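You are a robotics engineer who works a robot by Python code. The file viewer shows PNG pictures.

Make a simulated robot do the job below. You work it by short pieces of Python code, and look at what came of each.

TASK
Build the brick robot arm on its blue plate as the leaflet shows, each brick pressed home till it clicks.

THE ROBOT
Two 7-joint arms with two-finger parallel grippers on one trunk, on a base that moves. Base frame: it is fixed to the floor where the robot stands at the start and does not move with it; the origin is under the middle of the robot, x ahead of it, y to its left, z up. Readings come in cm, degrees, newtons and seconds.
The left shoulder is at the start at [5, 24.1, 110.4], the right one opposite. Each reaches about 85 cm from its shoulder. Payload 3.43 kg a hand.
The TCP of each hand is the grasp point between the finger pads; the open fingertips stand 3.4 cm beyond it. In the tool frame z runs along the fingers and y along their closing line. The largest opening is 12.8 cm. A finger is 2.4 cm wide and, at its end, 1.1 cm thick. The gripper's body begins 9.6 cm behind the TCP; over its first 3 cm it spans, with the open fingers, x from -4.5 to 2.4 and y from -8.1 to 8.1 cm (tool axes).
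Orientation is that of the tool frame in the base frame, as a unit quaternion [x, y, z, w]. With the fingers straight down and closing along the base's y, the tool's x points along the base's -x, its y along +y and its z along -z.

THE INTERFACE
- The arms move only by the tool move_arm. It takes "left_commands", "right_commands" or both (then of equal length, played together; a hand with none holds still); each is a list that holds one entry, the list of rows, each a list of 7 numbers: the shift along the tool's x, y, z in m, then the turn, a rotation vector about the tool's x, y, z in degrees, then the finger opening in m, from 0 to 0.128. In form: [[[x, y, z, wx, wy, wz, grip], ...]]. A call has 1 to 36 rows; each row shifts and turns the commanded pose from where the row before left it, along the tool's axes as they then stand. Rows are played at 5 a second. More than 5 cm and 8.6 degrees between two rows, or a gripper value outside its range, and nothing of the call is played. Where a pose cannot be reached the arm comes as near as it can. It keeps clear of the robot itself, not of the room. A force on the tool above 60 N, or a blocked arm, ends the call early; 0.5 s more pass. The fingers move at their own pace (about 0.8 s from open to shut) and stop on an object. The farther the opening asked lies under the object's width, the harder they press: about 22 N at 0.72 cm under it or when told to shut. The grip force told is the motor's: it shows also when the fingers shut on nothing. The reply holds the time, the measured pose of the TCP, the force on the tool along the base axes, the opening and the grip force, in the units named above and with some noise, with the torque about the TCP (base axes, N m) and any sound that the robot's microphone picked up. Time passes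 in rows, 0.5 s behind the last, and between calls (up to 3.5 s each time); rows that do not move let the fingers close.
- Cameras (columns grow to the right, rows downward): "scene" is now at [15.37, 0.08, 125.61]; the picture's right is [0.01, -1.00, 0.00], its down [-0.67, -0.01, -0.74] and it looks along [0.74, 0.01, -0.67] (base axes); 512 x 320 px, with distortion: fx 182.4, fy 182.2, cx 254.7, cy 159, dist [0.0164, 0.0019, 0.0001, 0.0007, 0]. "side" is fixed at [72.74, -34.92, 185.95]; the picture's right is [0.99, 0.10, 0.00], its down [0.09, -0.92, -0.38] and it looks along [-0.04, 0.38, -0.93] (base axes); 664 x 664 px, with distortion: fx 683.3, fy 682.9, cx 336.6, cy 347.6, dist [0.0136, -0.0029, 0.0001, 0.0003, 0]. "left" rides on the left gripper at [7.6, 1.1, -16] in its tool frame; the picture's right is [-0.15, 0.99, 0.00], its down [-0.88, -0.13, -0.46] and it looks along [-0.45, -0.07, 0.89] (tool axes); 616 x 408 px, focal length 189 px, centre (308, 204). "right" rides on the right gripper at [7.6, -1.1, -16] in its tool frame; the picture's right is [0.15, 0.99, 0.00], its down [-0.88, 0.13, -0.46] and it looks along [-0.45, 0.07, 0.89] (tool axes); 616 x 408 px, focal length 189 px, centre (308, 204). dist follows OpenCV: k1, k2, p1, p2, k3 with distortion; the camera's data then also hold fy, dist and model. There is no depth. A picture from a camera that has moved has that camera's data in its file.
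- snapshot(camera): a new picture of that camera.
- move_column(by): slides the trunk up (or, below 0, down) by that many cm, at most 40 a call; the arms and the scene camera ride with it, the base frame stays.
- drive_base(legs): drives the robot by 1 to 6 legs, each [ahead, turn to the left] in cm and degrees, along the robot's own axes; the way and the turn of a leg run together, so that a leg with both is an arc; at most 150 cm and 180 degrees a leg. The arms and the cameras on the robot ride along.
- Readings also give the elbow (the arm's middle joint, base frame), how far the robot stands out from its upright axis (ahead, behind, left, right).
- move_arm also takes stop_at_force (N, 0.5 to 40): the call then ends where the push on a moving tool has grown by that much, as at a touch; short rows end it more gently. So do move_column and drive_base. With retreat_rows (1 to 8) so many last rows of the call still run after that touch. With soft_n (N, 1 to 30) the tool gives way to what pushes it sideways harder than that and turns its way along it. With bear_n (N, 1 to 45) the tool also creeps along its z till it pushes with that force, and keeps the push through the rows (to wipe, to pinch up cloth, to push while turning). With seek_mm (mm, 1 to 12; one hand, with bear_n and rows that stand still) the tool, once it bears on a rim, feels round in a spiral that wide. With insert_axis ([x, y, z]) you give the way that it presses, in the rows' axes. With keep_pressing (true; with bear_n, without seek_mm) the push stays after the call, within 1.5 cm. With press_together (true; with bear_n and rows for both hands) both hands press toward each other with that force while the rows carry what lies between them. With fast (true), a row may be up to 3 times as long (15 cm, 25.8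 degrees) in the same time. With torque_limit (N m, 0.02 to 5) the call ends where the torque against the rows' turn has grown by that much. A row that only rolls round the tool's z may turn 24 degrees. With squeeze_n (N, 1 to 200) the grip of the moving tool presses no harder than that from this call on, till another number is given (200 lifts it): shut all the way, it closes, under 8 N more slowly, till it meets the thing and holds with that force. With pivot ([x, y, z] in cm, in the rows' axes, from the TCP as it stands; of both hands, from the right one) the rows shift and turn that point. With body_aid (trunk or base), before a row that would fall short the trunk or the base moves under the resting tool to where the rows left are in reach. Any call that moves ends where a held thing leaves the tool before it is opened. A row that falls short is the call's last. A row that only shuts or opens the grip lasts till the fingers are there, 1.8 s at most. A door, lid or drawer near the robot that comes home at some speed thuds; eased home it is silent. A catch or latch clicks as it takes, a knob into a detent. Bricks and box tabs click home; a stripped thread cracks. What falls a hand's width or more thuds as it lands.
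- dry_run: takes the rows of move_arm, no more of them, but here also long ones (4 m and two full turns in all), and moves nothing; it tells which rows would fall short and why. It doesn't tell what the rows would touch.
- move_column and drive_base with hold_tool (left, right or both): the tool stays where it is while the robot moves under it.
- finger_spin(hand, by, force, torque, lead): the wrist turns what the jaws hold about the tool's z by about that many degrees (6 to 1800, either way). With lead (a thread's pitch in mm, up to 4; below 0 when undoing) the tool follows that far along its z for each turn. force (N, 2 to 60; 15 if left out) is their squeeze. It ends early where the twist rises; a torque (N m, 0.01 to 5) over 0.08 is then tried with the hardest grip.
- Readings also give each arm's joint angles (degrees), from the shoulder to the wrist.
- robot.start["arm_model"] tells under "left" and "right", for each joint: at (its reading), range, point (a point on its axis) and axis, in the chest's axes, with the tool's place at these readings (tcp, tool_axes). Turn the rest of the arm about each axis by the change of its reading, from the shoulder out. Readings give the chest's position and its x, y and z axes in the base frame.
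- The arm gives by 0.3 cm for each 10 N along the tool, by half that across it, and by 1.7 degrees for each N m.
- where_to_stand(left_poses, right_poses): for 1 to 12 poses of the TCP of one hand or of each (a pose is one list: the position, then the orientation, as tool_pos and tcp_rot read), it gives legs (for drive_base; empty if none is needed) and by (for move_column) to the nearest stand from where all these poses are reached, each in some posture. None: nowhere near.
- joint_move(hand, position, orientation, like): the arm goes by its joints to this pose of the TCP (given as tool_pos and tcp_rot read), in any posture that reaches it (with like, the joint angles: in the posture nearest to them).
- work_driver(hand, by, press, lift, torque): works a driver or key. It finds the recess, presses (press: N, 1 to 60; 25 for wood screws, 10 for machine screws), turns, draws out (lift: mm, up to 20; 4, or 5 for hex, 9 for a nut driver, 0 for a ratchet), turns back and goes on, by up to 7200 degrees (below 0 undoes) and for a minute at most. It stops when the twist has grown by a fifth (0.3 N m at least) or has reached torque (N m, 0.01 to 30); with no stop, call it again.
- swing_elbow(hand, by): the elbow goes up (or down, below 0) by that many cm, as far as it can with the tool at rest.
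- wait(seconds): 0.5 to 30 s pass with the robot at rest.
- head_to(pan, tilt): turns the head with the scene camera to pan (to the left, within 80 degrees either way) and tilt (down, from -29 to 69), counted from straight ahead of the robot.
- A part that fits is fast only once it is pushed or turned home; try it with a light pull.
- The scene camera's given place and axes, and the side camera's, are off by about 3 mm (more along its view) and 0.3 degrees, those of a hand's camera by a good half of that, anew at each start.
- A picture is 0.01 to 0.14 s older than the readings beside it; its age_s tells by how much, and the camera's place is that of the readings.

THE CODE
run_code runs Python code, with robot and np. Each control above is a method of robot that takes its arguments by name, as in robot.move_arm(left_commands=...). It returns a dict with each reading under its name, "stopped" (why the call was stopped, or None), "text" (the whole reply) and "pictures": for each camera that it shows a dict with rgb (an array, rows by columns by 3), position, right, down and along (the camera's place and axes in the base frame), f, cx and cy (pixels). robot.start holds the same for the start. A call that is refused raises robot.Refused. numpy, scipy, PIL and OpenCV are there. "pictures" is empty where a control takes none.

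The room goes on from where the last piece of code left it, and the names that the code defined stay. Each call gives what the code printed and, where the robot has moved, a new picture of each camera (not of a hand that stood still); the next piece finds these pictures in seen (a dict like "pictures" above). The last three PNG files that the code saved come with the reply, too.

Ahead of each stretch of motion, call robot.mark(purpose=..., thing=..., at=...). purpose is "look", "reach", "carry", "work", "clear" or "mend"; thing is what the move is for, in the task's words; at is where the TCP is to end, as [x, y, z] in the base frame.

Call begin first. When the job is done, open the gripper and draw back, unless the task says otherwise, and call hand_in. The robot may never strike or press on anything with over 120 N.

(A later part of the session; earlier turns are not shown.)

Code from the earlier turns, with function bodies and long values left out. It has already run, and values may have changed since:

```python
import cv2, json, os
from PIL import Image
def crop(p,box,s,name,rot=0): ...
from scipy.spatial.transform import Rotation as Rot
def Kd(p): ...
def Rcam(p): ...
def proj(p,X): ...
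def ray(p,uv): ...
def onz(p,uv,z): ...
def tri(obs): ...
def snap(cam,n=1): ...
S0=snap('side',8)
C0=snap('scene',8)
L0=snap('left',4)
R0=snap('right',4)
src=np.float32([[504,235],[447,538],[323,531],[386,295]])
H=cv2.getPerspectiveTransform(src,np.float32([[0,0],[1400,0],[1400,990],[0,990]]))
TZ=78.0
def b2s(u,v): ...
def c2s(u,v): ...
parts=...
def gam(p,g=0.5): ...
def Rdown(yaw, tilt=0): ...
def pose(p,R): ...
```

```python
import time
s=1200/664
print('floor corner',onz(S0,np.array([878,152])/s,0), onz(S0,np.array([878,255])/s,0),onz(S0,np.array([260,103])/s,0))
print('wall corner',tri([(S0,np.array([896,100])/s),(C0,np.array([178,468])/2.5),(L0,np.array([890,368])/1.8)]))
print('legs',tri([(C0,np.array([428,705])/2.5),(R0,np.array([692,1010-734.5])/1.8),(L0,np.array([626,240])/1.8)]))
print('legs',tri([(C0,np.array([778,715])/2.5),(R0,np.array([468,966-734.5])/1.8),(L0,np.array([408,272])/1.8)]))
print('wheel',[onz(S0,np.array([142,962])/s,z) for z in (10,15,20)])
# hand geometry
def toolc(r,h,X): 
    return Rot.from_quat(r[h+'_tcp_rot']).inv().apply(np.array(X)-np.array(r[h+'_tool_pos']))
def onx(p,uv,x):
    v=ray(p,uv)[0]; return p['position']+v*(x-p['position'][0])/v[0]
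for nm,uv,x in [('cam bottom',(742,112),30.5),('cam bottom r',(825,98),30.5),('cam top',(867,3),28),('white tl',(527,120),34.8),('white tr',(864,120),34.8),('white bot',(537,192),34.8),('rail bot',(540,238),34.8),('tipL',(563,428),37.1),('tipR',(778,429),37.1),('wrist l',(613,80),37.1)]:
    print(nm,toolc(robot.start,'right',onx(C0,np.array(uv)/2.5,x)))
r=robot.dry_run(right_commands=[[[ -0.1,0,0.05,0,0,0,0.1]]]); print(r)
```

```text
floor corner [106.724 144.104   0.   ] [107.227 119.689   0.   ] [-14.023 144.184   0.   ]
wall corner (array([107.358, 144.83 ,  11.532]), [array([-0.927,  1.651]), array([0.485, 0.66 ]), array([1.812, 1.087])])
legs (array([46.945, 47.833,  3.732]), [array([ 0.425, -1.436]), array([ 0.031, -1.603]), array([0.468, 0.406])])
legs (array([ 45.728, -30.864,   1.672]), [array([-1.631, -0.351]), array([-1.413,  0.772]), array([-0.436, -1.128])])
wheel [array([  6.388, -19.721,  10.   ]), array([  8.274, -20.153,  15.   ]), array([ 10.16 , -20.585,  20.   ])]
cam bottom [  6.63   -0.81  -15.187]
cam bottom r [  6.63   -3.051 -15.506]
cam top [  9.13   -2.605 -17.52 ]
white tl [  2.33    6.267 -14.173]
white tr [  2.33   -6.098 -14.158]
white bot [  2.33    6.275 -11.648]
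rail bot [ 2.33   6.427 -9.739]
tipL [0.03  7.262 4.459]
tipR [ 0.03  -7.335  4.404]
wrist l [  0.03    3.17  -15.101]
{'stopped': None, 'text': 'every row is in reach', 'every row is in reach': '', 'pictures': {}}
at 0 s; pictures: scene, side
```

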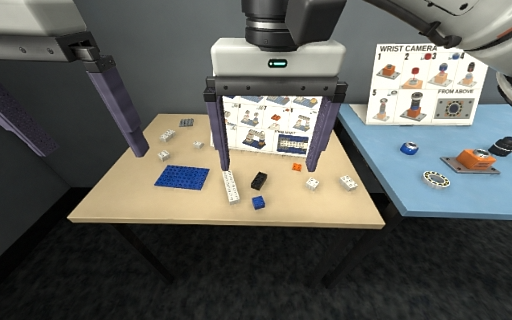

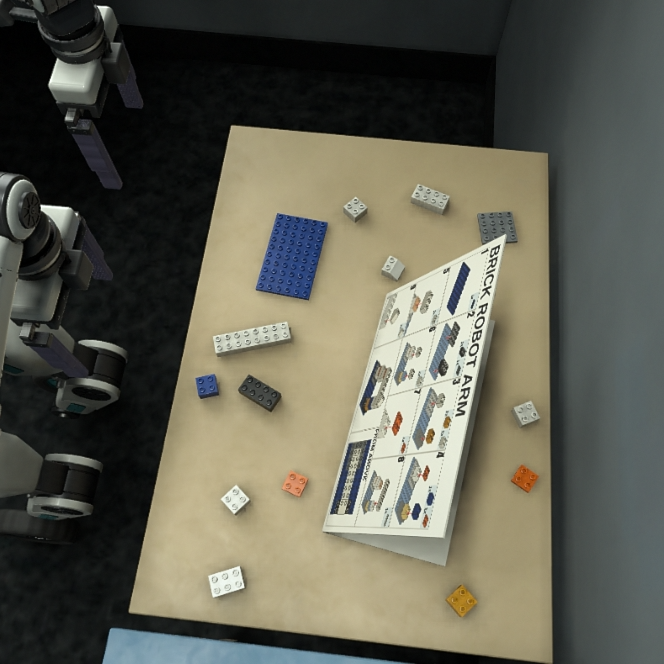

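```python
r=robot.snapshot(camera='left'); print(r.keys(), r['text'])
for i in range(4):
    p=robot.snapshot(camera='left')['pictures']['left']; print(p['position'],p['along'],p['right'])
AM=robot.start['arm_model']
def fk(h,q):
    m=AM[h]; R=np.eye(3); t=np.zeros(3); pts=[];axs=[]
    for i in range(7):
        a=np.array(m['axis'][i]); a=a/np.linalg.norm(a); c=np.array(m['point'][i])
        pts.append(R@c+t); axs.append(R@a)
        Ri=Rot.from_rotvec(a*np.radians(q[i]-m['at'][i])).as_matrix()
        t=R@(c-Ri@c)+t; R=R@Ri
    return R@np.array(m['tcp'])+t, R@np.array(m['tool_axes']).T, np.array(pts), np.array(axs)
def ik(h,pc,Rc,q0,it=60,wnull=0.0):
    m=AM[h]; lo,hi=np.array(m['range']).T; q=np.array(q0,float)
    for k in range(it):
        p,R,pts,axs=fk(h,q)
        e=np.r_[pc-p,20*Rot.from_matrix(Rc@R.T).as_rotvec()]
        if np.linalg.norm(e)<0.02: break
        J=np.vstack([np.cross(axs,p-pts).T,20*axs.T])
        w=np.ones(7)
        for _ in range(3):
            Jw=J*w; dq=np.degrees(w*(Jw.T@np.linalg.solve(Jw@Jw.T+1.0*np.eye(6),e)))
            bad=((q<=lo+1.01)&(dq<0))|((q>=hi-1.01)&(dq>0))
            if not (bad&(w>0)).any(): break
            w[bad]=0
        dq*=min(1,15/max(1e-9,np.abs(dq).max()))
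        q=np.clip(q+dq,lo+1,hi-1)
    return q,np.linalg.norm(e)
def chest(x,y,hd,z=110.33): return np.array([x,y,z]),Rot.from_euler('z',hd,degrees=True).as_matrix()
def ikb(h,ch,p,R,q0,**k):
    c,Rc=ch; return ik(h,Rc.T@(np.array(p)-c),Rc.T@R.as_matrix(),q0,**k)
def links(h,ch,q):
    c,Rc=ch; p,R,pts,axs=fk(h,q); return pts@Rc.T+c
rng=np.random.default_rng(0)
def iksols(h,ch,p,R,n=30):
    lo,hi=np.array(AM[h]['range']).T; out=[]
    for i in range(n):
        q,e=ikb(h,ch,p,R,lo+(hi-lo)*rng.random(7),it=80)
        if e<0.1: out.append((min(np.minimum(q-lo,hi-q)),q,links(h,ch,q)[3]))
    out.sort(key=lambda a:-a[0]); return out
for h in ('left','right'):
    print(h,fk(h,np.zeros(7))[0],fk(h,np.zeros(7))[2],fk(h,np.zeros(7))[3],fk(h,np.zeros(7))[1])
for h,ch,p,yaw in [('right',chest(23.3,3.7,50,120),(100,0,81.8),27.7),('right',chest(23.3,3.7,50,120),(100,-10.4,81.6),-32),('left',chest(22,8,-30),(95,35.2,81.6),9),('left',chest(22,5,15),(58.6,30,82),-5),('right',chest(22,5,15),(58.6,20,82),-5)]:
    print(h,p)
    for m,q,el in iksols(h,ch,p,Rdown(yaw))[:5]: print('  ',round(m),q.round(),el.round())
```

```text
dict_keys(['stopped', 'text', 'taken', 'pictures']) taken
[ 29.16  25.7  126.96] [ 0.45  -0.068 -0.89 ] [ 0.145  0.989 -0.003]
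[ 29.16  25.7  126.96] [ 0.45  -0.068 -0.89 ] [ 0.145  0.989 -0.003]
[ 29.16  25.7  126.96] [ 0.45  -0.068 -0.89 ] [ 0.145  0.989 -0.003]
[ 29.16  25.7  126.96] [ 0.45  -0.068 -0.89 ] [ 0.145  0.989 -0.003]
left [  5.006  24.141 -84.6  ] [[  5.     17.68    0.   ]
 [  5.     24.12    0.   ]
 [  5.002  24.129  -9.296]
 [  6.999  24.124 -30.998]
 [  5.002  24.131 -40.594]
 [  5.001  24.129 -61.   ]
 [  5.002  24.129 -66.5  ]] [[ 0. -1.  0.]
 [ 1.  0.  0.]
 [-0. -0.  1.]
 [ 0. -1. -0.]
 [-0. -0.  1.]
 [ 0. -1. -0.]
 [-0. -0.  1.]] [[-1. -0.  0.]
 [-0.  1.  0.]
 [-0.  0. -1.]]
right [  4.997 -24.11  -84.604] [[  5.    -17.67    0.   ]
 [  5.    -24.11    0.   ]
 [  5.002 -24.118  -9.298]
 [  7.    -24.112 -31.003]
 [  5.005 -24.116 -40.609]
 [  5.001 -24.113 -61.004]
 [  5.001 -24.111 -66.504]] [[ 0. -1.  0.]
 [-1.  0.  0.]
 [-0.  0. -1.]
 [-0. -1. -0.]
 [-0.  0. -1.]
 [ 0. -1. -0.]
 [-0.  0. -1.]] [[-1. -0. -0.]
 [-0.  1.  0.]
 [ 0.  0. -1.]]
right (100, 0, 81.8)
   41 [ 65.  63. -79.  47.  89. -74.   5.] [ 75. -14. 114.]
   36 [ 77.  18. 103.  47.  93.  75. 136.] [ 72.   6. 113.]
   36 [ 54.  61. -57.  47.  77. -79.   5.] [ 74. -14. 111.]
   29 [  85.   20.  118.   47. -105.  -67.  -44.] [ 73.   6. 117.]
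   22 [ 40.  48.  -8.  47.  41. -93.  -3.] [ 72. -11. 105.]
right (100, -10.4, 81.6)
   43 [ 53.  74. -69.  50.  92. -72.  56.] [ 73. -20. 114.]
   33 [ 68.  26.  94.  50. -71. -82.   5.] [ 73.   2. 110.]
   31 [ 29.  66. -21.  50.  67. -84.  54.] [ 72. -20. 109.]
   23 [  87.   73. -124.   50.  115.  -62.   53.] [ 74. -18. 118.]
   15 [  92.   72. -132.   50.  -61.   61. -128.] [ 74. -18. 119.]
left (95, 35.2, 81.6)
   30 [ 81.  62. -84.  47.  89. -85.  24.] [ 66.  41. 108.]
   23 [ 100.   20.  124.   47. -124.  -71.  -20.] [ 69.  23. 114.]
   20 [ 101.   59. -127.   47.  113.  -74.   22.] [ 66.  40. 112.]
   16 [  85.   62.  -92.   47.  -87.   83. -156.] [ 66.  41. 109.]
   15 [  70.   19.   63.   47.  -53. -100.  -19.] [ 68.  23. 101.]
left (58.6, 30, 82)
   34 [  92.   39. -102.  110.  -92.   80. -129.] [ 41.  53. 111.]
   34 [ 102.   36. -113.  110.   94.  -72.   51.] [ 41.  53. 115.]
   21 [  74.   39.  -80.  110. -101.   94. -130.] [ 40.  53. 104.]
   20 [  73.   39.  -79.  110. -102.   95. -131.] [ 40.  53. 103.]
   11 [  62.   36.  -65.  110.   71. -104.   47.] [39. 52. 99.]
right (58.6, 20, 82)
   28 [ 86.   5. -95.  92. -94.  85. -72.] [ 63. -10. 108.]
   23 [  80.    5.  -87.   92. -100.   92.  -73.] [ 63. -10. 105.]
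   15 [  72.    4.  -79.   92. -108.  100.  -75.] [ 62. -10. 101.]
   15 [ 118.   -8. -129.   92.  -56.   51.  -82.] [ 58.  -4. 123.]
   12 [  69.    3.  -76.   92. -111.  103.  -76.] [ 61.  -9. 100.]
at 0 s; pictures: none, as the robot has not moved
```

```python
def simlegs(legs,x=0,y=0,hd=0):
    for s,a in legs:
        ch=s*np.sinc(np.radians(a)/2/np.pi); d=np.radians(hd+a/2)
        x+=ch*np.cos(d); y+=ch*np.sin(d); hd+=a
    return x,y,hd
legs=[[4,19],[14.5,0],[5,-49]]
print(simlegs(legs))
LOG=[]
def upd(r,show=True):
    global last
    last=r; LOG.append({k:v for k,v in r.items() if k!='pictures'})
    if show: print(r['text'])
    return r
robot.mark(purpose='reach',thing='grey 4x4 plate',at=[95,35.2,81.7])
r=upd(robot.drive_base(legs=legs))
```

```text
(np.float64(22.463801037275594), np.float64(4.9131503824852505), -30)
time_s: 4.9
left_tool_pos: [66.49, 7.73, 110.96]
left_tcp_rot: [0.26, 0.966, 0.0, 0.001]
left_wrist_force: [-0.2, -0.2, 0.0]
left_moment: [-0.01, -0.01, 0.01]
left_width: 12.78
left_gripper_force: 0.0
left_joint angles: [-20.0, 136.8, 46.6, 106.1, 136.3, -92.0, 44.4]
left_elbow: [56.99, 36.1, 132.0]
right_tool_pos: [53.72, -15.32, 107.77]
right_tcp_rot: [0.259, 0.966, 0.0, 0.0]
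right_wrist_force: [-0.2, -0.1, -0.1]
right_moment: [-0.03, 0.0, -0.04]
right_width: 12.82
right_gripper_force: 0.1
right_joint angles: [108.1, 14.1, -72.0, 94.5, -69.5, 109.9, -93.0]
right_elbow: [36.76, -37.73, 120.1]
trunk travel left (down, up): [-27.5, 12.6]
robot x, y, heading: [22.59, 4.98, -29.7]
stands out: [41.7, 28.0, 51.7, 35.9]
chest position: [22.46, 4.92, 110.4]
chest axes: [[0.8659, -0.5002, 0.0001], [0.5002, 0.8659, 0.0], [-0.0001, 0.0, 1.0]]
head pan, tilt: [0.6, 41.8]
at 5 s; pictures: scene, right, left, side
```

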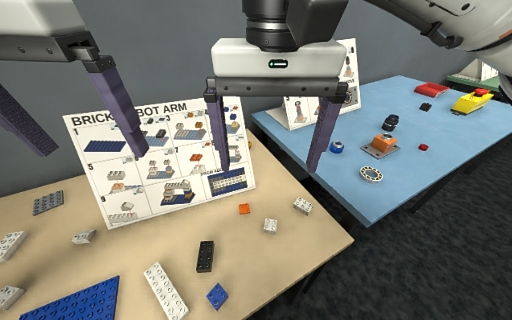

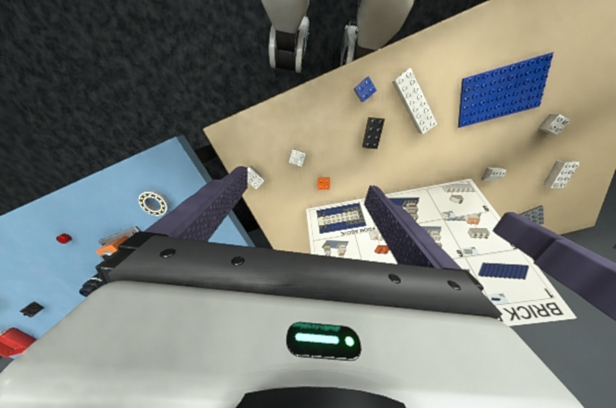

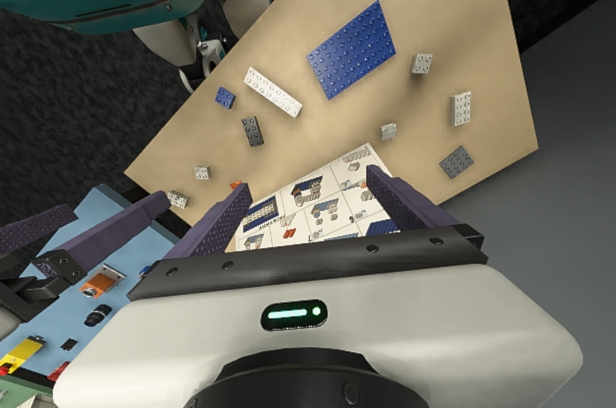

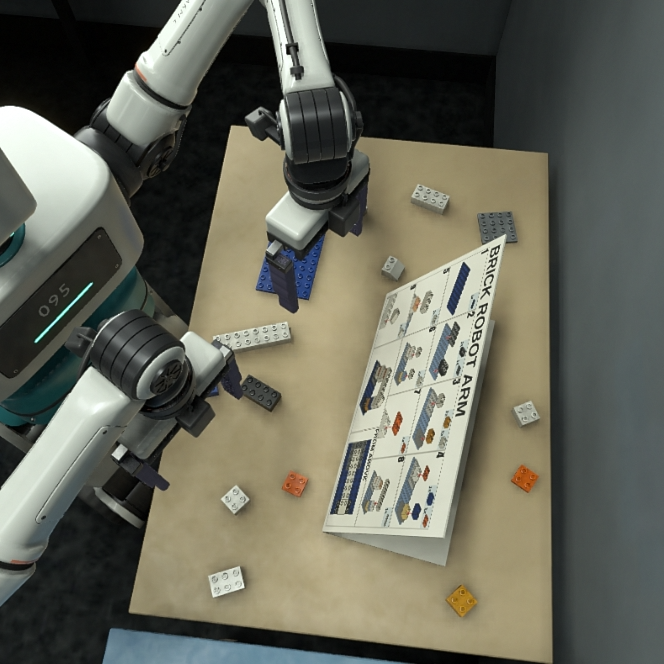

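```python
S1=snap('side',4); C1=snap('scene',12); L1=snap('left',12); R1=snap('right',12)
print(tri([(S0,(504.5,235.5)),(C1,(63,115.5))]))
print(tri([(S0,(386,294)),(C1,(110,229)),(L1,(369,143))]))
print(tri([(S0,(323,531)),(C1,(255,188))]))
print(tri([(S0,(447,538)),(C1,(240,96.5))]))
crop(C1,(55,90,265,235),6.5,'a.png')
crop(L1,(225,135,405,260),7.5,'b.png',180)
crop(R1,(295,170,590,335),4.7,'c.png',180)
```

```text
(array([ 90.667,  16.743, 104.745]), [array([-0.018,  0.724]), array([-0.643, -0.1  ])])
(array([75.935, 19.357, 78.734]), [array([0.046, 0.637]), array([-1.248,  0.597]), array([-0.443,  0.592])])
(array([ 69.299, -21.705,  78.233]), [array([-0.034,  0.041]), array([-0.024, -0.003])])
(array([ 84.395, -24.525, 103.242]), [array([-2.296,  3.62 ]), array([-1.655, -0.293])])
at 5 s; pictures: a.png, b.png, c.png
```

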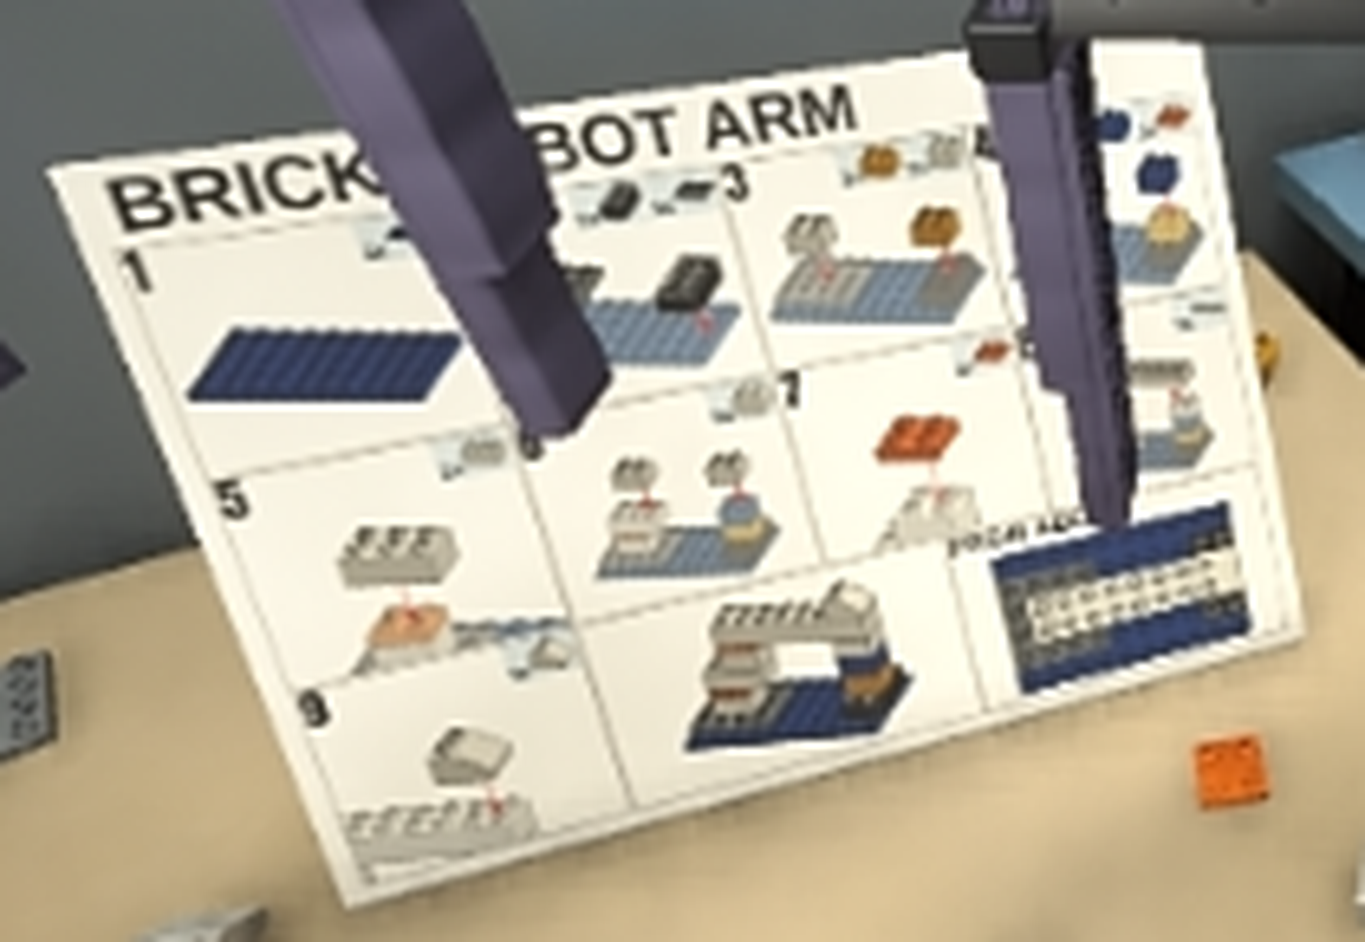

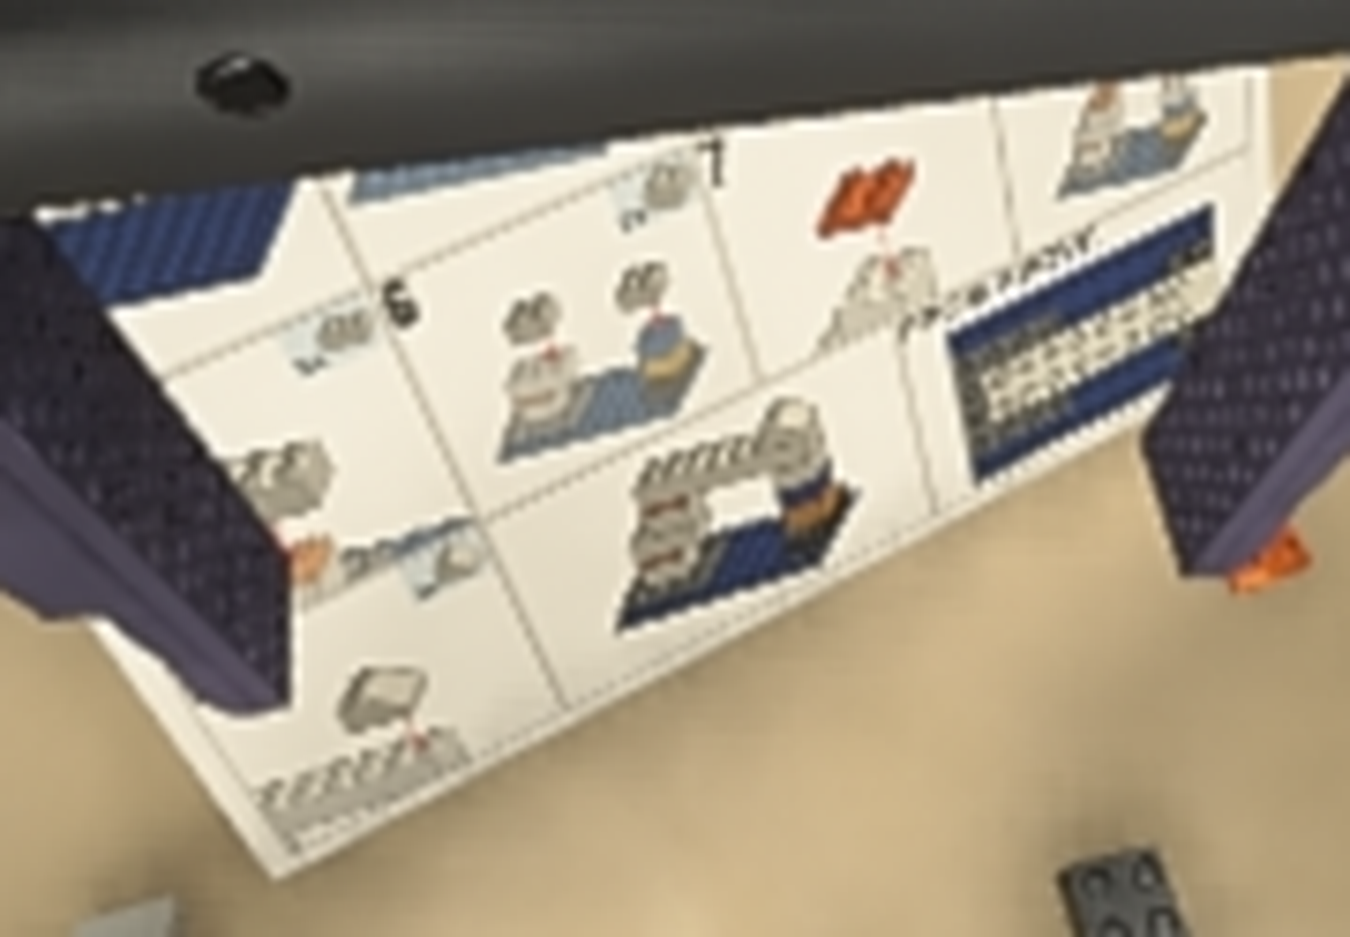

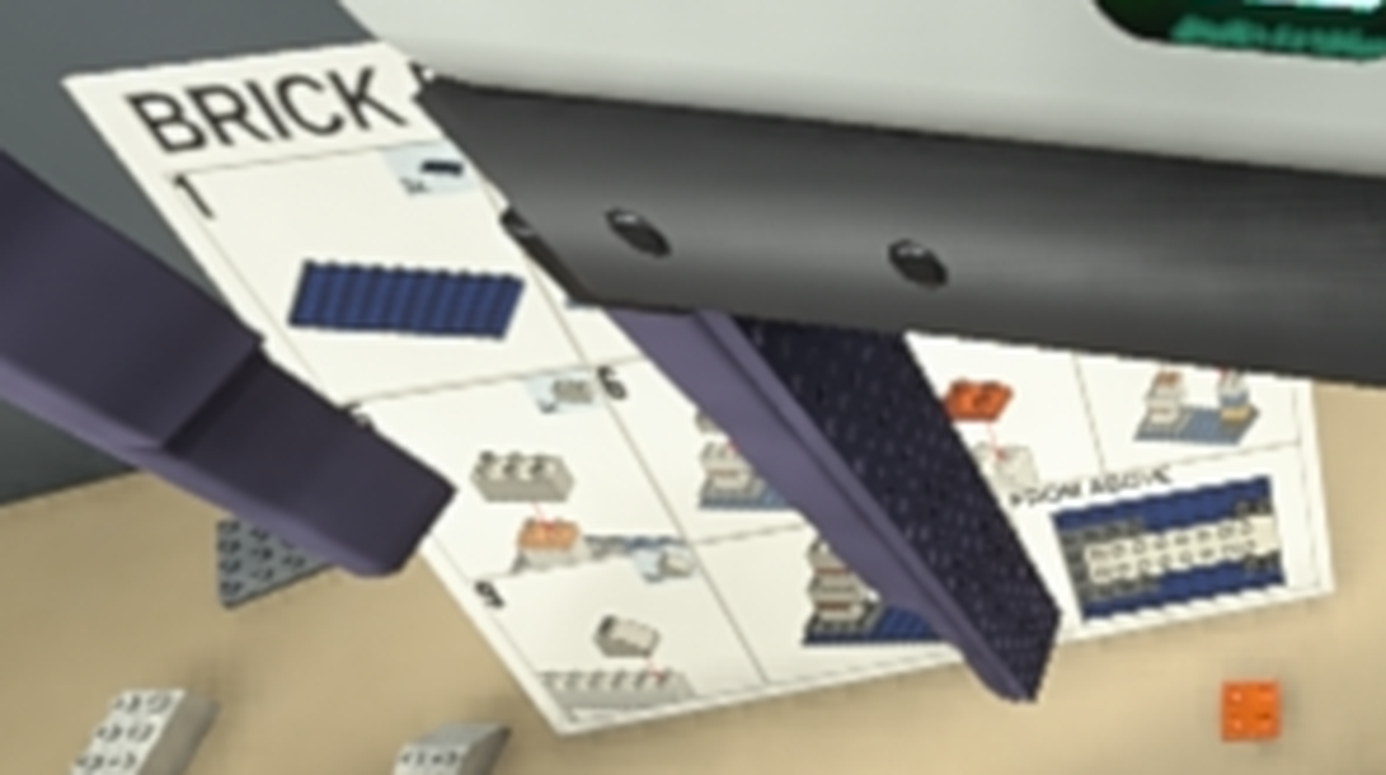

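```python
from scipy import ndimage as ndi
PIT=1.6; SH=0.35; SR=0.48
SPEC={'base':(10,6,0.64),'grey':(4,4,0.64),'black':(4,2,1.92),'yellow':(2,2,1.92),'w22a':(2,2,1.92),'w22b':(2,2,1.92),'w22c':(2,2,1.92),'blue':(2,2,1.92),'orA':(2,2,0.64),'orB':(2,2,0.64),'w23':(3,2,1.92),'w24':(4,2,1.92),'w28':(8,2,1.92),'slope':(2,2,1.92)}
def Tm(x,y,z,yaw):
    T=np.eye(4); T[:3,:3]=Rot.from_euler('z',yaw,degrees=True).as_matrix(); T[:3,3]=[x,y,z]; return T
def app(T,X): return np.asarray(X,float)@T[:3,:3].T+T[:3,3]
def faces(name,gap=0.02):
    nx,ny,h=SPEC[name]; a=nx*PIT/2-gap; b=ny*PIT/2-gap; F=[]
    if name=='slope':
        lip=0.35
        prof=[(-a,0),(a,0),(a,lip),(0,h),(-a,h)]
        F.append(('s-y',[(x,-b,z) for x,z in prof],(0,-1,0))); F.append(('s+y',[(x,b,z) for x,z in prof],(0,1,0)))
        F.append(('s-x',[(-a,-b,0),(-a,b,0),(-a,b,h),(-a,-b,h)],(-1,0,0))); F.append(('s+x',[(a,-b,0),(a,b,0),(a,b,lip),(a,-b,lip)],(1,0,0)))
        F.append(('sl',[(a,-b,lip),(a,b,lip),(0,b,h),(0,-b,h)],(h-lip,0,a))); F.append(('top',[(-a,-b,h),(0,-b,h),(0,b,h),(-a,b,h)],(0,0,1)))
        st=[(-0.8,-0.8),(-0.8,0.8)]
    else:
        F=[('s-y',[(-a,-b,0),(a,-b,0),(a,-b,h),(-a,-b,h)],(0,-1,0)),('s+y',[(-a,b,0),(a,b,0),(a,b,h),(-a,b,h)],(0,1,0)),
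           ('s-x',[(-a,-b,0),(-a,b,0),(-a,b,h),(-a,-b,h)],(-1,0,0)),('s+x',[(a,-b,0),(a,b,0),(a,b,h),(a,-b,h)],(1,0,0)),
           ('top',[(-a,-b,h),(a,-b,h),(a,b,h),(-a,b,h)],(0,0,1))]
        st=[((i-(nx-1)/2)*PIT,(j-(ny-1)/2)*PIT) for i in range(nx) for j in range(ny)]
    return [(n,np.array(v,float),np.array(nn,float)) for n,v,nn in F],np.array(st),h
ANG=np.linspace(0,2*np.pi,17)[:-1]; CIR=np.c_[np.cos(ANG),np.sin(ANG),0*ANG]
def polys(p,name,T):
    F,st,h=faces(name); out=[]
    cl=app(np.linalg.inv(T),p['position'])
    for n,v,nn in F:
        if (cl-v[0])@nn>0: out.append((n,proj(p,app(T,v))))
    c=np.c_[st,np.full(len(st),h)]
    lo=proj(p,app(T,c[:,None,:]+SR*CIR[None])); hi=proj(p,app(T,c[:,None,:]+SR*CIR[None]+[0,0,SH]))
    for i in np.argsort(-np.linalg.norm(c-cl,axis=1)):
        for k in range(16):
            k2=(k+1)%16; nn=CIR[k]+CIR[k2]
            if (cl-c[i]-SR*CIR[k])@nn>0: out.append(('ss%d'%(k//4),np.array([lo[i,k],lo[i,k2],hi[i,k2],hi[i,k]])))
        out.append(('st',hi[i]))
    return out
def overlay(p,items,box,s,name=None,extra=(),g=1.0):
    im=np.array(Image.fromarray(p['rgb']).crop(box).resize((int((box[2]-box[0])*s),int((box[3]-box[1])*s)),Image.BICUBIC))
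    if g!=1: im=(255*(im/255.)**g).astype(np.uint8)
    tp=lambda uv:np.round(((np.asarray(uv)-box[:2]+0.5)*s-0.5)*16).astype(np.int32)
    for nm,T in items:
        for n,uv in polys(p,nm,T):
            if not n.startswith('ss'): cv2.polylines(im,[tp(uv)],True,(255,0,0) if n!='st' else (0,200,0),1,cv2.LINE_AA,4)
    for X in extra: cv2.polylines(im,[tp(proj(p,X))],True,(255,255,0),1,cv2.LINE_AA,4)
    if name: Image.fromarray(im).save(name)
    return im
def roi(p,items,m=4):
    uv=np.vstack([u for nm,T in items for n,u in polys(p,nm,T)]); H,W=p['rgb'].shape[:2]
    return np.array([max(0,int(uv[:,0].min()-m)),max(0,int(uv[:,1].min()-m)),min(W,int(uv[:,0].max()+m+2)),min(H,int(uv[:,1].max()+m+2))])
def cover(p,items,box,keys,ss=6,sig=0.6):
    w,h=box[2]-box[0],box[3]-box[1]; lab=np.zeros((h*ss,w*ss),np.uint8)
    for j,(nm,T) in enumerate(items):
        for n,uv in polys(p,nm,T):
            k=(j,n)
            if k not in keys: keys[k]=len(keys)+1
            cv2.fillPoly(lab,[np.round(((uv-box[:2]+0.5)*ss-0.5)*16).astype(np.int32)],keys[k],cv2.LINE_8,4)
    C=np.zeros((h,w,len(keys)+1),np.float32)
    idx=((np.arange(h*ss)//ss)[:,None]*w+(np.arange(w*ss)//ss)[None])*(len(keys)+1)+lab
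    C=np.bincount(idx.ravel(),minlength=h*w*(len(keys)+1)).reshape(h,w,-1).astype(np.float32)/ss/ss
    return ndi.gaussian_filter(C,(sig,sig,0))
def fitgen(views,x0,steps,iters=8,ret=False,prior=None):
    """views: list of (fn(x)->(cam,items), mask or None); photometric fit with free face colours"""
    x=np.array(x0,float); steps=np.array(steps,float)
    for it in range(iters):
        sig=1.5 if it<iters//3 else 0.7
        JJ=[];rr=[]
        for fn,mask in views:
            p,items=fn(x); box=roi(p,items,6); keys={}
            if box[2]-box[0]<4 or box[3]-box[1]<4: continue
            ss=6 if (box[2]-box[0])*(box[3]-box[1])<6000 else 4
            C=cover(p,items,box,keys,ss,sig); n=C.shape[2]
            I=p.get('f32',p['rgb'])[box[1]:box[3],box[0]:box[2]].astype(np.float32)
            I=ndi.gaussian_filter(I,(np.sqrt(sig**2-0.6**2),)*2+(0,))
            fg=1-C[...,0]; m=ndi.binary_dilation(fg>0.5,iterations=4 if sig>1 else 3)
            if mask is not None: m&=mask[box[1]:box[3],box[0]:box[2]]
            if m.sum()<30: continue
            yy,xx=np.mgrid[:m.shape[0],:m.shape[1]]; xx=xx/m.shape[1]-.5; yy=yy/m.shape[0]-.5
            def des(C):
                C=C[...,:n]; b=C[...,0]; f=1-b
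                return np.concatenate([C,np.stack([b*xx,b*yy,b*xx*yy,b*xx*xx,b*yy*yy,f*xx,f*yy],-1)],-1)[m]
            A=des(C); y=I[m]; w=np.ones(len(y))
            for k in range(3):
                Aw=A*w[:,None]; G=np.linalg.inv(Aw.T@Aw+1e-2*np.eye(A.shape[1])); mu=y.mean(0); col=G@(Aw.T@((y-mu)*w[:,None]))
                res=y-mu-A@col; e=np.linalg.norm(res,axis=1); sc=max(4,2.5*np.median(e)); w=1/np.sqrt(1+(e/sc/1.5)**2)
            Js=[]
            for i in range(len(x)):
                d=np.zeros(len(x)); d[i]=steps[i]
                D=(des(cover(*fn(x+d),box,keys,ss,sig))-des(cover(*fn(x-d),box,keys,ss,sig)))@col/2*w[:,None]
                D-=Aw@(G@(Aw.T@D)); Js.append(D.ravel()/sc)
            JJ.append(np.array(Js).T); rr.append((res*w[:,None]).ravel()/sc)
        J=np.vstack(JJ); r_=np.concatenate(rr)
        Hs=J.T@J+1e-3*np.eye(len(x))
        dx=np.linalg.solve(Hs,J.T@r_); x=x+np.clip(dx*1.2,-6,6)*steps
    return (x,np.sqrt(np.diag(np.linalg.inv(Hs)))*steps) if ret else x
POSE={'base':[58.63,25.74,-95.9],'w22a':[68.98,35.95,-42],'w24':[82.48,39.75,-19.5],'grey':[95.04,35.21,9.5],'w28':[53.97,8.58,18],'blue':[47.87,-0.58,19.5],'black':[56.58,-0.86,-25.3],'orA':[64.17,-14.85,-19.5],'w22b':[55.4,-18.46,-39.3],'w23':[56.01,-30.41,23],'w22c':[99.97,-0.03,27.8],'orB':[100.0,-10.37,-33],'yellow':[90.42,-29.55,-43],'slope':[77,24.7,-25]}
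def TP(v,z=None): return Tm(v[0],v[1],TZ if z is None else z,v[2])
t0=time.time()
lm=np.ones((664,664),np.uint8); cv2.fillPoly(lm,[np.int32([[507,232],[384,291],[320,533],[450,540]])],0); lm=lm>0
for nm in POSE:
    x,sd=fitgen([(lambda x:(S0,[(nm,TP(x))]),lm if nm=='grey' else None)],POSE[nm],[.05,.05,1],ret=True); POSE[nm]=list(x); print(nm,x,sd)
print(time.time()-t0)
def tile(ims,n,name):
    h=max(i.shape[0] for i in ims); w=max(i.shape[1] for i in ims); o=np.zeros((h*((len(ims)+n-1)//n),w*n,3),np.uint8)
    for k,i in enumerate(ims): o[k//n*h:k//n*h+i.shape[0],k%n*w:k%n*w+i.shape[1]]=i
    Image.fromarray(o).save(name)
def ov(p,items,size=350,m=6,**k):
    b=roi(p,items,m); return overlay(p,items,b,size/max(b[2]-b[0],b[3]-b[1]),**k)
tile([ov(S0,[(nm,TP(POSE[nm]))],340) for nm in POSE],4,'a.png')
```

```text
base [ 58.554  25.749 -96.119] [0.005 0.004 0.043]
w22a [ 68.919  36.094 -41.544] [0.011 0.011 0.458]
w24 [ 82.502  39.748 -19.276] [0.013 0.01  0.285]
grey [95.091 35.248 10.1  ] [0.012 0.01  0.199]
w28 [53.873  8.56  18.317] [0.007 0.006 0.064]
blue [47.755 -0.559 19.411] [0.009 0.009 0.34 ]
black [ 56.535  -0.85  -26.27 ] [0.007 0.007 0.166]
orA [ 64.091 -14.936 -19.006] [0.01 0.01 0.32]
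w22b [ 55.337 -18.485 -40.118] [0.006 0.006 0.24 ]
w23 [ 55.951 -30.473  22.513] [0.005 0.005 0.139]
w22c [99.927 -0.108 26.951] [0.009 0.009 0.345]
orB [ 99.965 -10.435 -30.745] [0.016 0.013 0.39 ]
yellow [ 90.467 -29.555 -43.561] [0.015 0.014 0.519]
slope [ 76.763  24.581 -21.179] [0.008 0.01  0.369]
5.575936794281006
at 5 s; pictures: a.png
```

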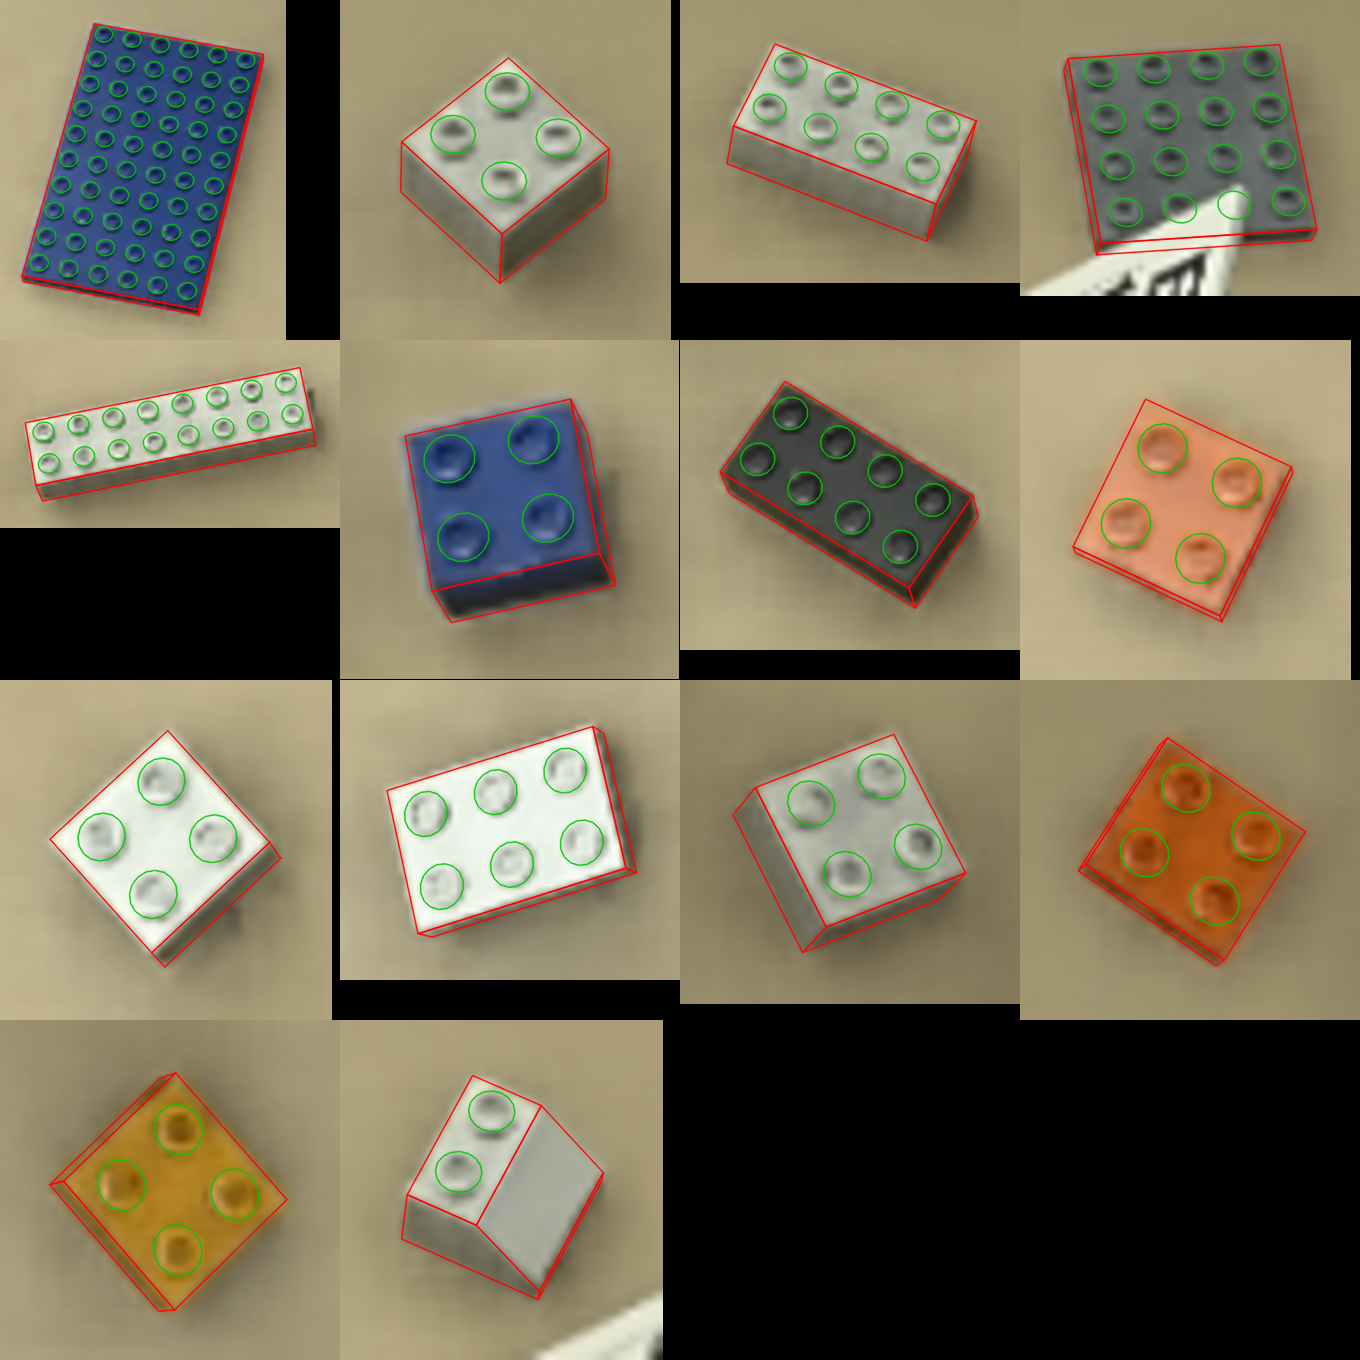

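```python
def Ttool(r,h):
    T=np.eye(4); T[:3,:3]=Rot.from_quat(r[h+'_tcp_rot']).as_matrix(); T[:3,3]=r[h+'_tool_pos']; return T
def Tcam(p):
    T=np.eye(4); T[:3,:3]=Rcam(p).T; T[:3,3]=p['position']; return T
for r_,pl,pr in ((robot.start,L0,R0),(last,L1,R1)):
    print(np.linalg.inv(Ttool(r_,'left'))@Tcam(pl)); print(np.linalg.inv(Ttool(r_,'right'))@Tcam(pr))
def fing(T,w,z0=-3):
    o=[]
    for s in (-1,1):
        y=s*w/2; y2=s*(w/2+1.1)
        o.append(app(T,[(1.2,y,z0),(1.2,y,3.4),(-1.2,y,3.4),(-1.2,y,z0)])); o.append(app(T,[(1.2,y,z0),(1.2,y,3.4),(1.2,y2,3.4),(1.2,y2,z0)]))
    return o
a=overlay(L1,[],np.array([200,150,420,240]),6,extra=fing(Ttool(last,'left'),12.8),g=0.6)
b=overlay(R1,[],np.array([200,150,420,240]),6,extra=fing(Ttool(last,'right'),12.8),g=0.6)
tile([a,b],1,'a.png')
crop(gam(C1,0.7),(190,60,350,190),8,'b.png')
```

```text
[[ -0.145  -0.881  -0.45    7.53 ]
 [  0.989  -0.128  -0.068   1.47 ]
 [  0.002  -0.455   0.89  -16.07 ]
 [  0.      0.      0.      1.   ]]
[[  0.146  -0.88   -0.452   7.58 ]
 [  0.989   0.13    0.067  -1.16 ]
 [ -0.     -0.457   0.89  -15.93 ]
 [  0.      0.      0.      1.   ]]
[[ -0.143  -0.882  -0.45    7.653]
 [  0.99   -0.127  -0.066   1.156]
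 [  0.001  -0.454   0.891 -16.024]
 [  0.      0.      0.      1.   ]]
[[  0.146  -0.88   -0.451   7.751]
 [  0.989   0.131   0.065  -1.256]
 [  0.002  -0.456   0.89  -15.79 ]
 [  0.      0.      0.      1.   ]]
at 5 s; pictures: a.png, b.png
```

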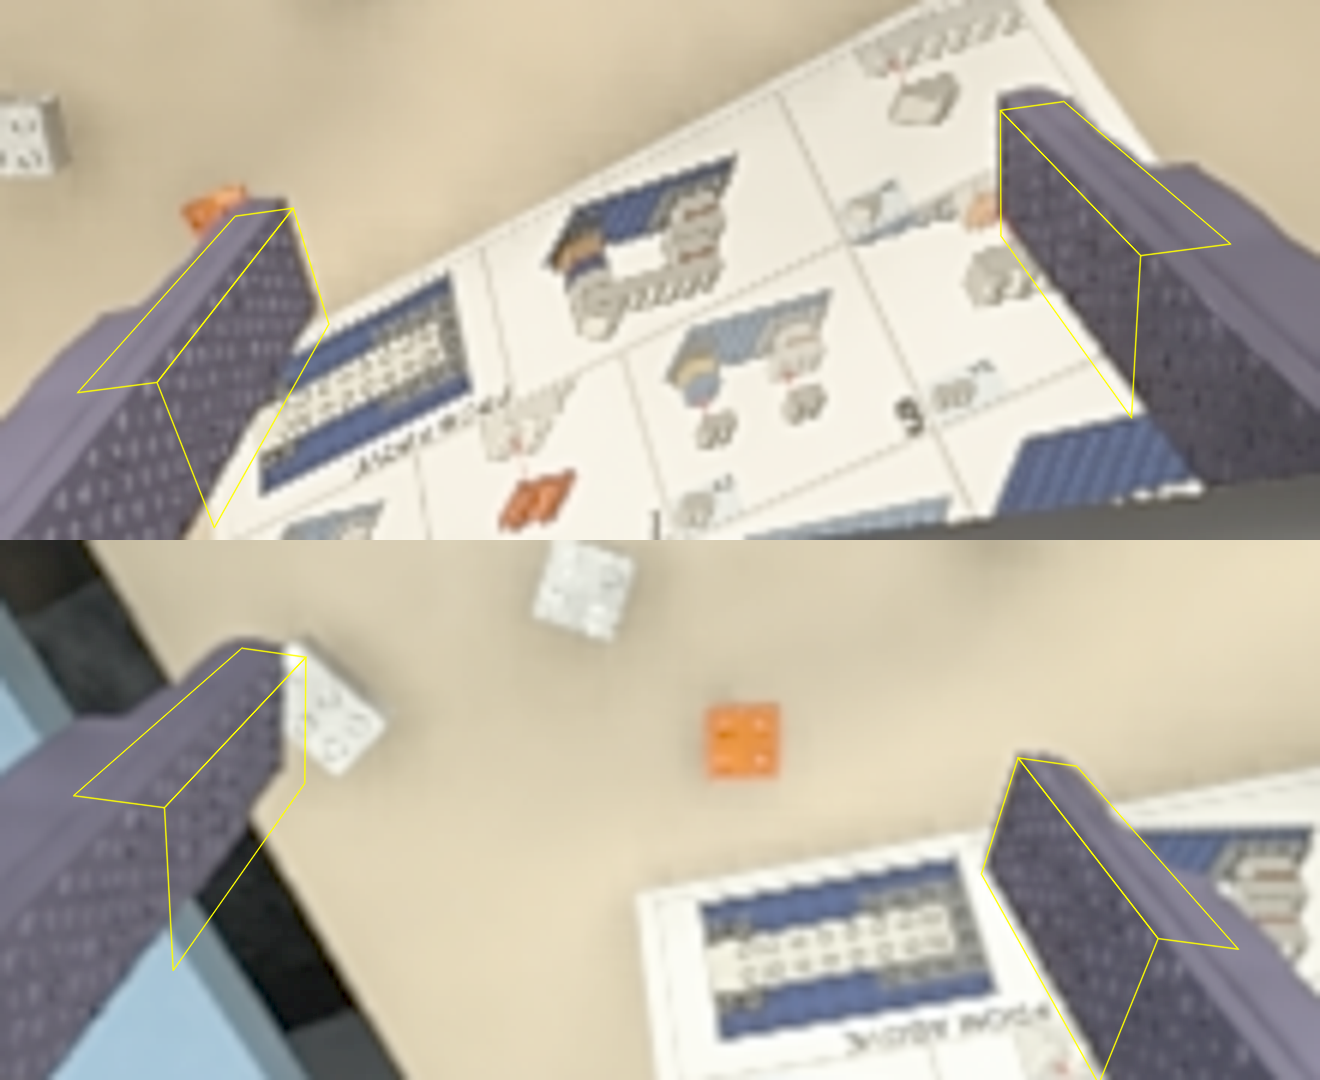

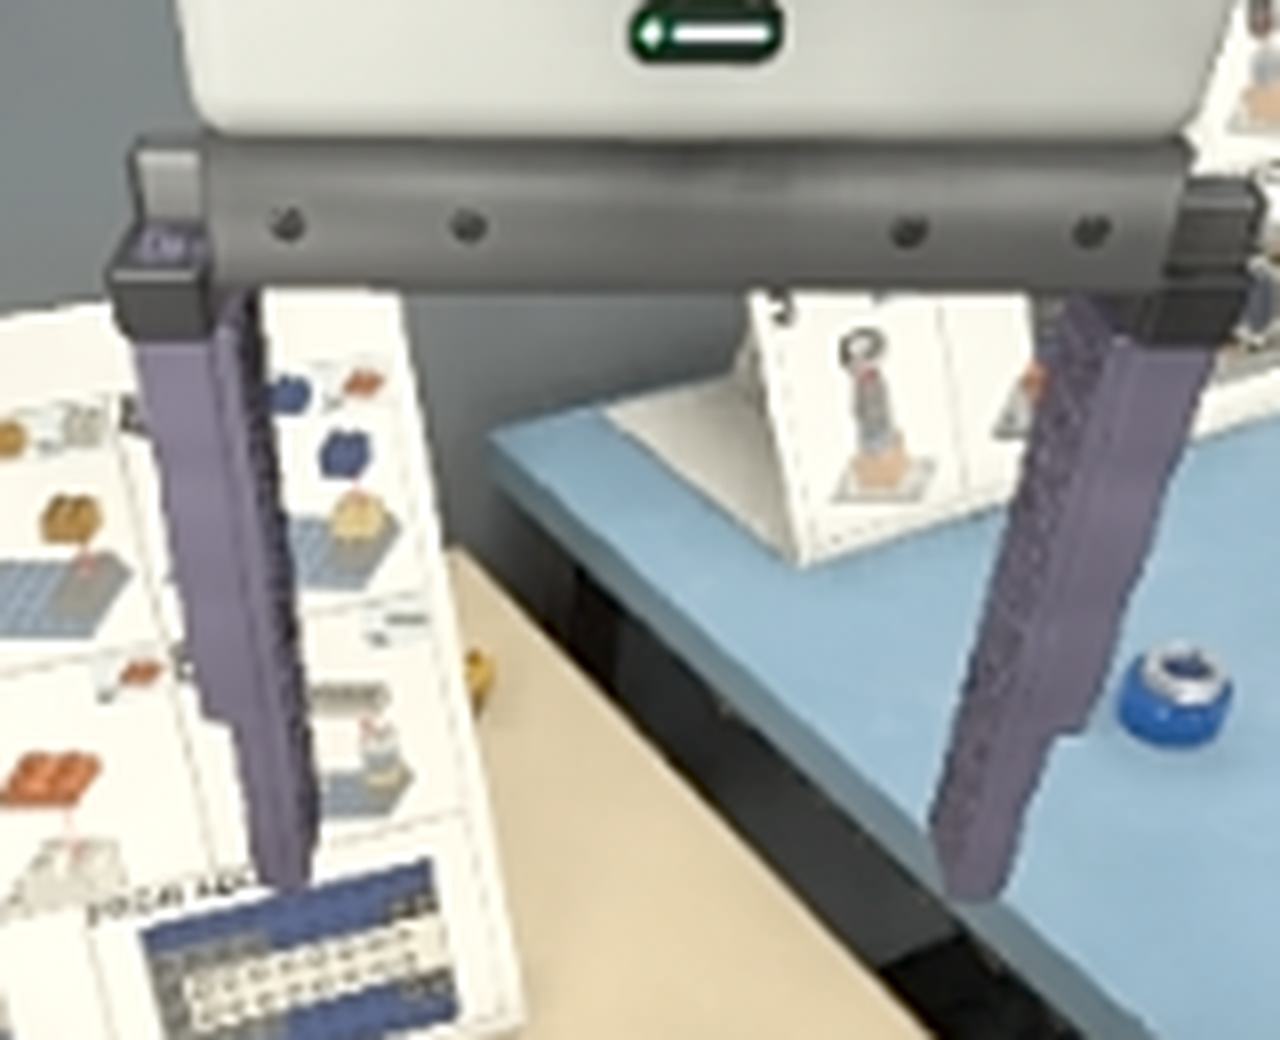

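```python
def Tfk(r,h):
    p,R,_,_=fk(h,r[h+'_joint angles']); Rc=np.array(r['chest axes']).T
    T=np.eye(4); T[:3,:3]=Rot.from_matrix(Rc@R).as_matrix(); T[:3,3]=Rc@p+r['chest position']; return T
for r_,pl,pr in ((robot.start,L0,R0),(last,L1,R1)):
    for h,p in (('left',pl),('right',pr)):
        print(h,(np.linalg.inv(Tfk(r_,h))@Tcam(p))[:3,3],Tfk(r_,h)[:3,3],r_[h+'_tool_pos'], r_['pictures'].get(h,{}).get('position'),p['position'])
VIEWS={'S0':('side',S0,list(POSE)),
'C0':('scene',C0,['base','w22a','w24','grey','blue','black','orA','w22b','w23','slope']),
'C1':('scene',C1,['grey','black','blue','orA','w22b','w23','slope']),
'L0':('left',L0,['base','w22b']),'R0':('right',R0,['blue','black','w28','orA']),
'L1':('left',L1,['base','w22a','w24','grey','w28','blue','black','w22b','slope']),
'R1':('right',R1,['base','w22a','w24','w28','blue','black','w22b','orA','slope'])}
OBS=[]
def addobs(cam,p,nm,mask=None,x0=None,z=None):
    x=fitgen([(lambda x:(p,[(nm,TP(x,z))]),mask)],POSE[nm] if x0 is None else x0,[.05,.05,1],iters=12)
    return x
ims=[]
for vn,(cam,p,names) in VIEWS.items():
    for nm in names:
        x=addobs(cam,p,nm,lm if (vn=='S0' and nm=='grey') else None)
        OBS.append((vn,cam,p,nm,proj(p,[x[0],x[1],TZ+SPEC[nm][2]*0.7]),x[2]))
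        if vn!='S0': print(vn,nm,x-POSE[nm]); ims.append(ov(p,[(nm,TP(x))],190))
tile(ims,7,'a.png')
```

```text
left [  7.517   1.369 -16.047] [ 36.68   24.338 110.913] [36.69, 24.23, 110.89] [ 29.16  25.7  126.96] [ 29.16  25.7  126.96]
right [  7.62   -1.164 -16.021] [ 37.167  -1.927 107.678] [37.13, -1.94, 107.77] [ 29.55  -3.1  123.7 ] [ 29.55  -3.1  123.7 ]
left [  7.675   1.279 -16.012] [ 66.426   7.661 110.949] [66.49, 7.73, 110.96] None [ 60.42  12.58 126.97]
right [  7.78   -1.165 -15.797] [ 53.698 -15.422 107.764] [53.72, -15.32, 107.77] None [ 46.38 -12.53 123.56]
C0 base [ 0.277 -0.014 -0.339]
C0 w22a [0.316 0.027 1.057]
C0 w24 [ 0.315 -0.078 -0.646]
C0 grey [ 0.315 -0.167  1.293]
C0 blue [ 0.023 -0.001 -1.323]
C0 black [ 0.019 -0.039  0.59 ]
C0 orA [ 0.019 -0.022  3.282]
C0 w22b [-0.079  0.02   0.027]
C0 w23 [-0.143  0.12  -0.533]
C0 slope [ 0.163 -0.154 -1.551]
C1 grey [ 0.517  0.035 -0.201]
C1 black [ 0.145 -0.036  0.497]
C1 blue [ 0.123  0.001 -1.188]
C1 orA [ 0.043 -0.056 -0.672]
C1 w22b [ 0.105 -0.007 -0.116]
C1 w23 [0.016 0.064 0.145]
C1 slope [ 0.402 -0.094 -2.043]
L0 base [-0.706 -0.433  0.323]
L0 w22b [-0.317 -0.26  -2.069]
R0 blue [-0.08  -0.4   -1.107]
R0 black [-0.051 -0.553 -0.174]
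R0 w28 [ 0.015 -0.401 -0.506]
R0 orA [-0.069 -0.61  -0.422]
L1 base [-0.274 -0.428 -0.127]
L1 w22a [-0.342 -0.401  0.17 ]
L1 w24 [-0.568 -0.438 -0.206]
L1 grey [-0.667 -0.409 -0.197]
L1 w28 [-0.196 -0.147 -0.137]
L1 blue [-0.2   -0.142 -0.232]
L1 black [-0.301 -0.144 -0.236]
L1 w22b [-0.239 -0.011 -0.739]
L1 slope [-0.414 -0.354 -1.237]
R1 base [-0.099 -0.313 -0.591]
R1 w22a [-0.022 -0.46  -0.541]
R1 w24 [-0.039 -0.501 -0.6  ]
R1 w28 [-0.126 -0.3   -0.626]
R1 blue [-0.241 -0.284 -1.306]
R1 black [-0.224 -0.365 -0.39 ]
R1 w22b [-0.359 -0.338  1.198]
R1 orA [-0.407 -0.394 -2.802]
R1 slope [-0.022 -0.473 -1.416]
at 5 s; pictures: a.png
```

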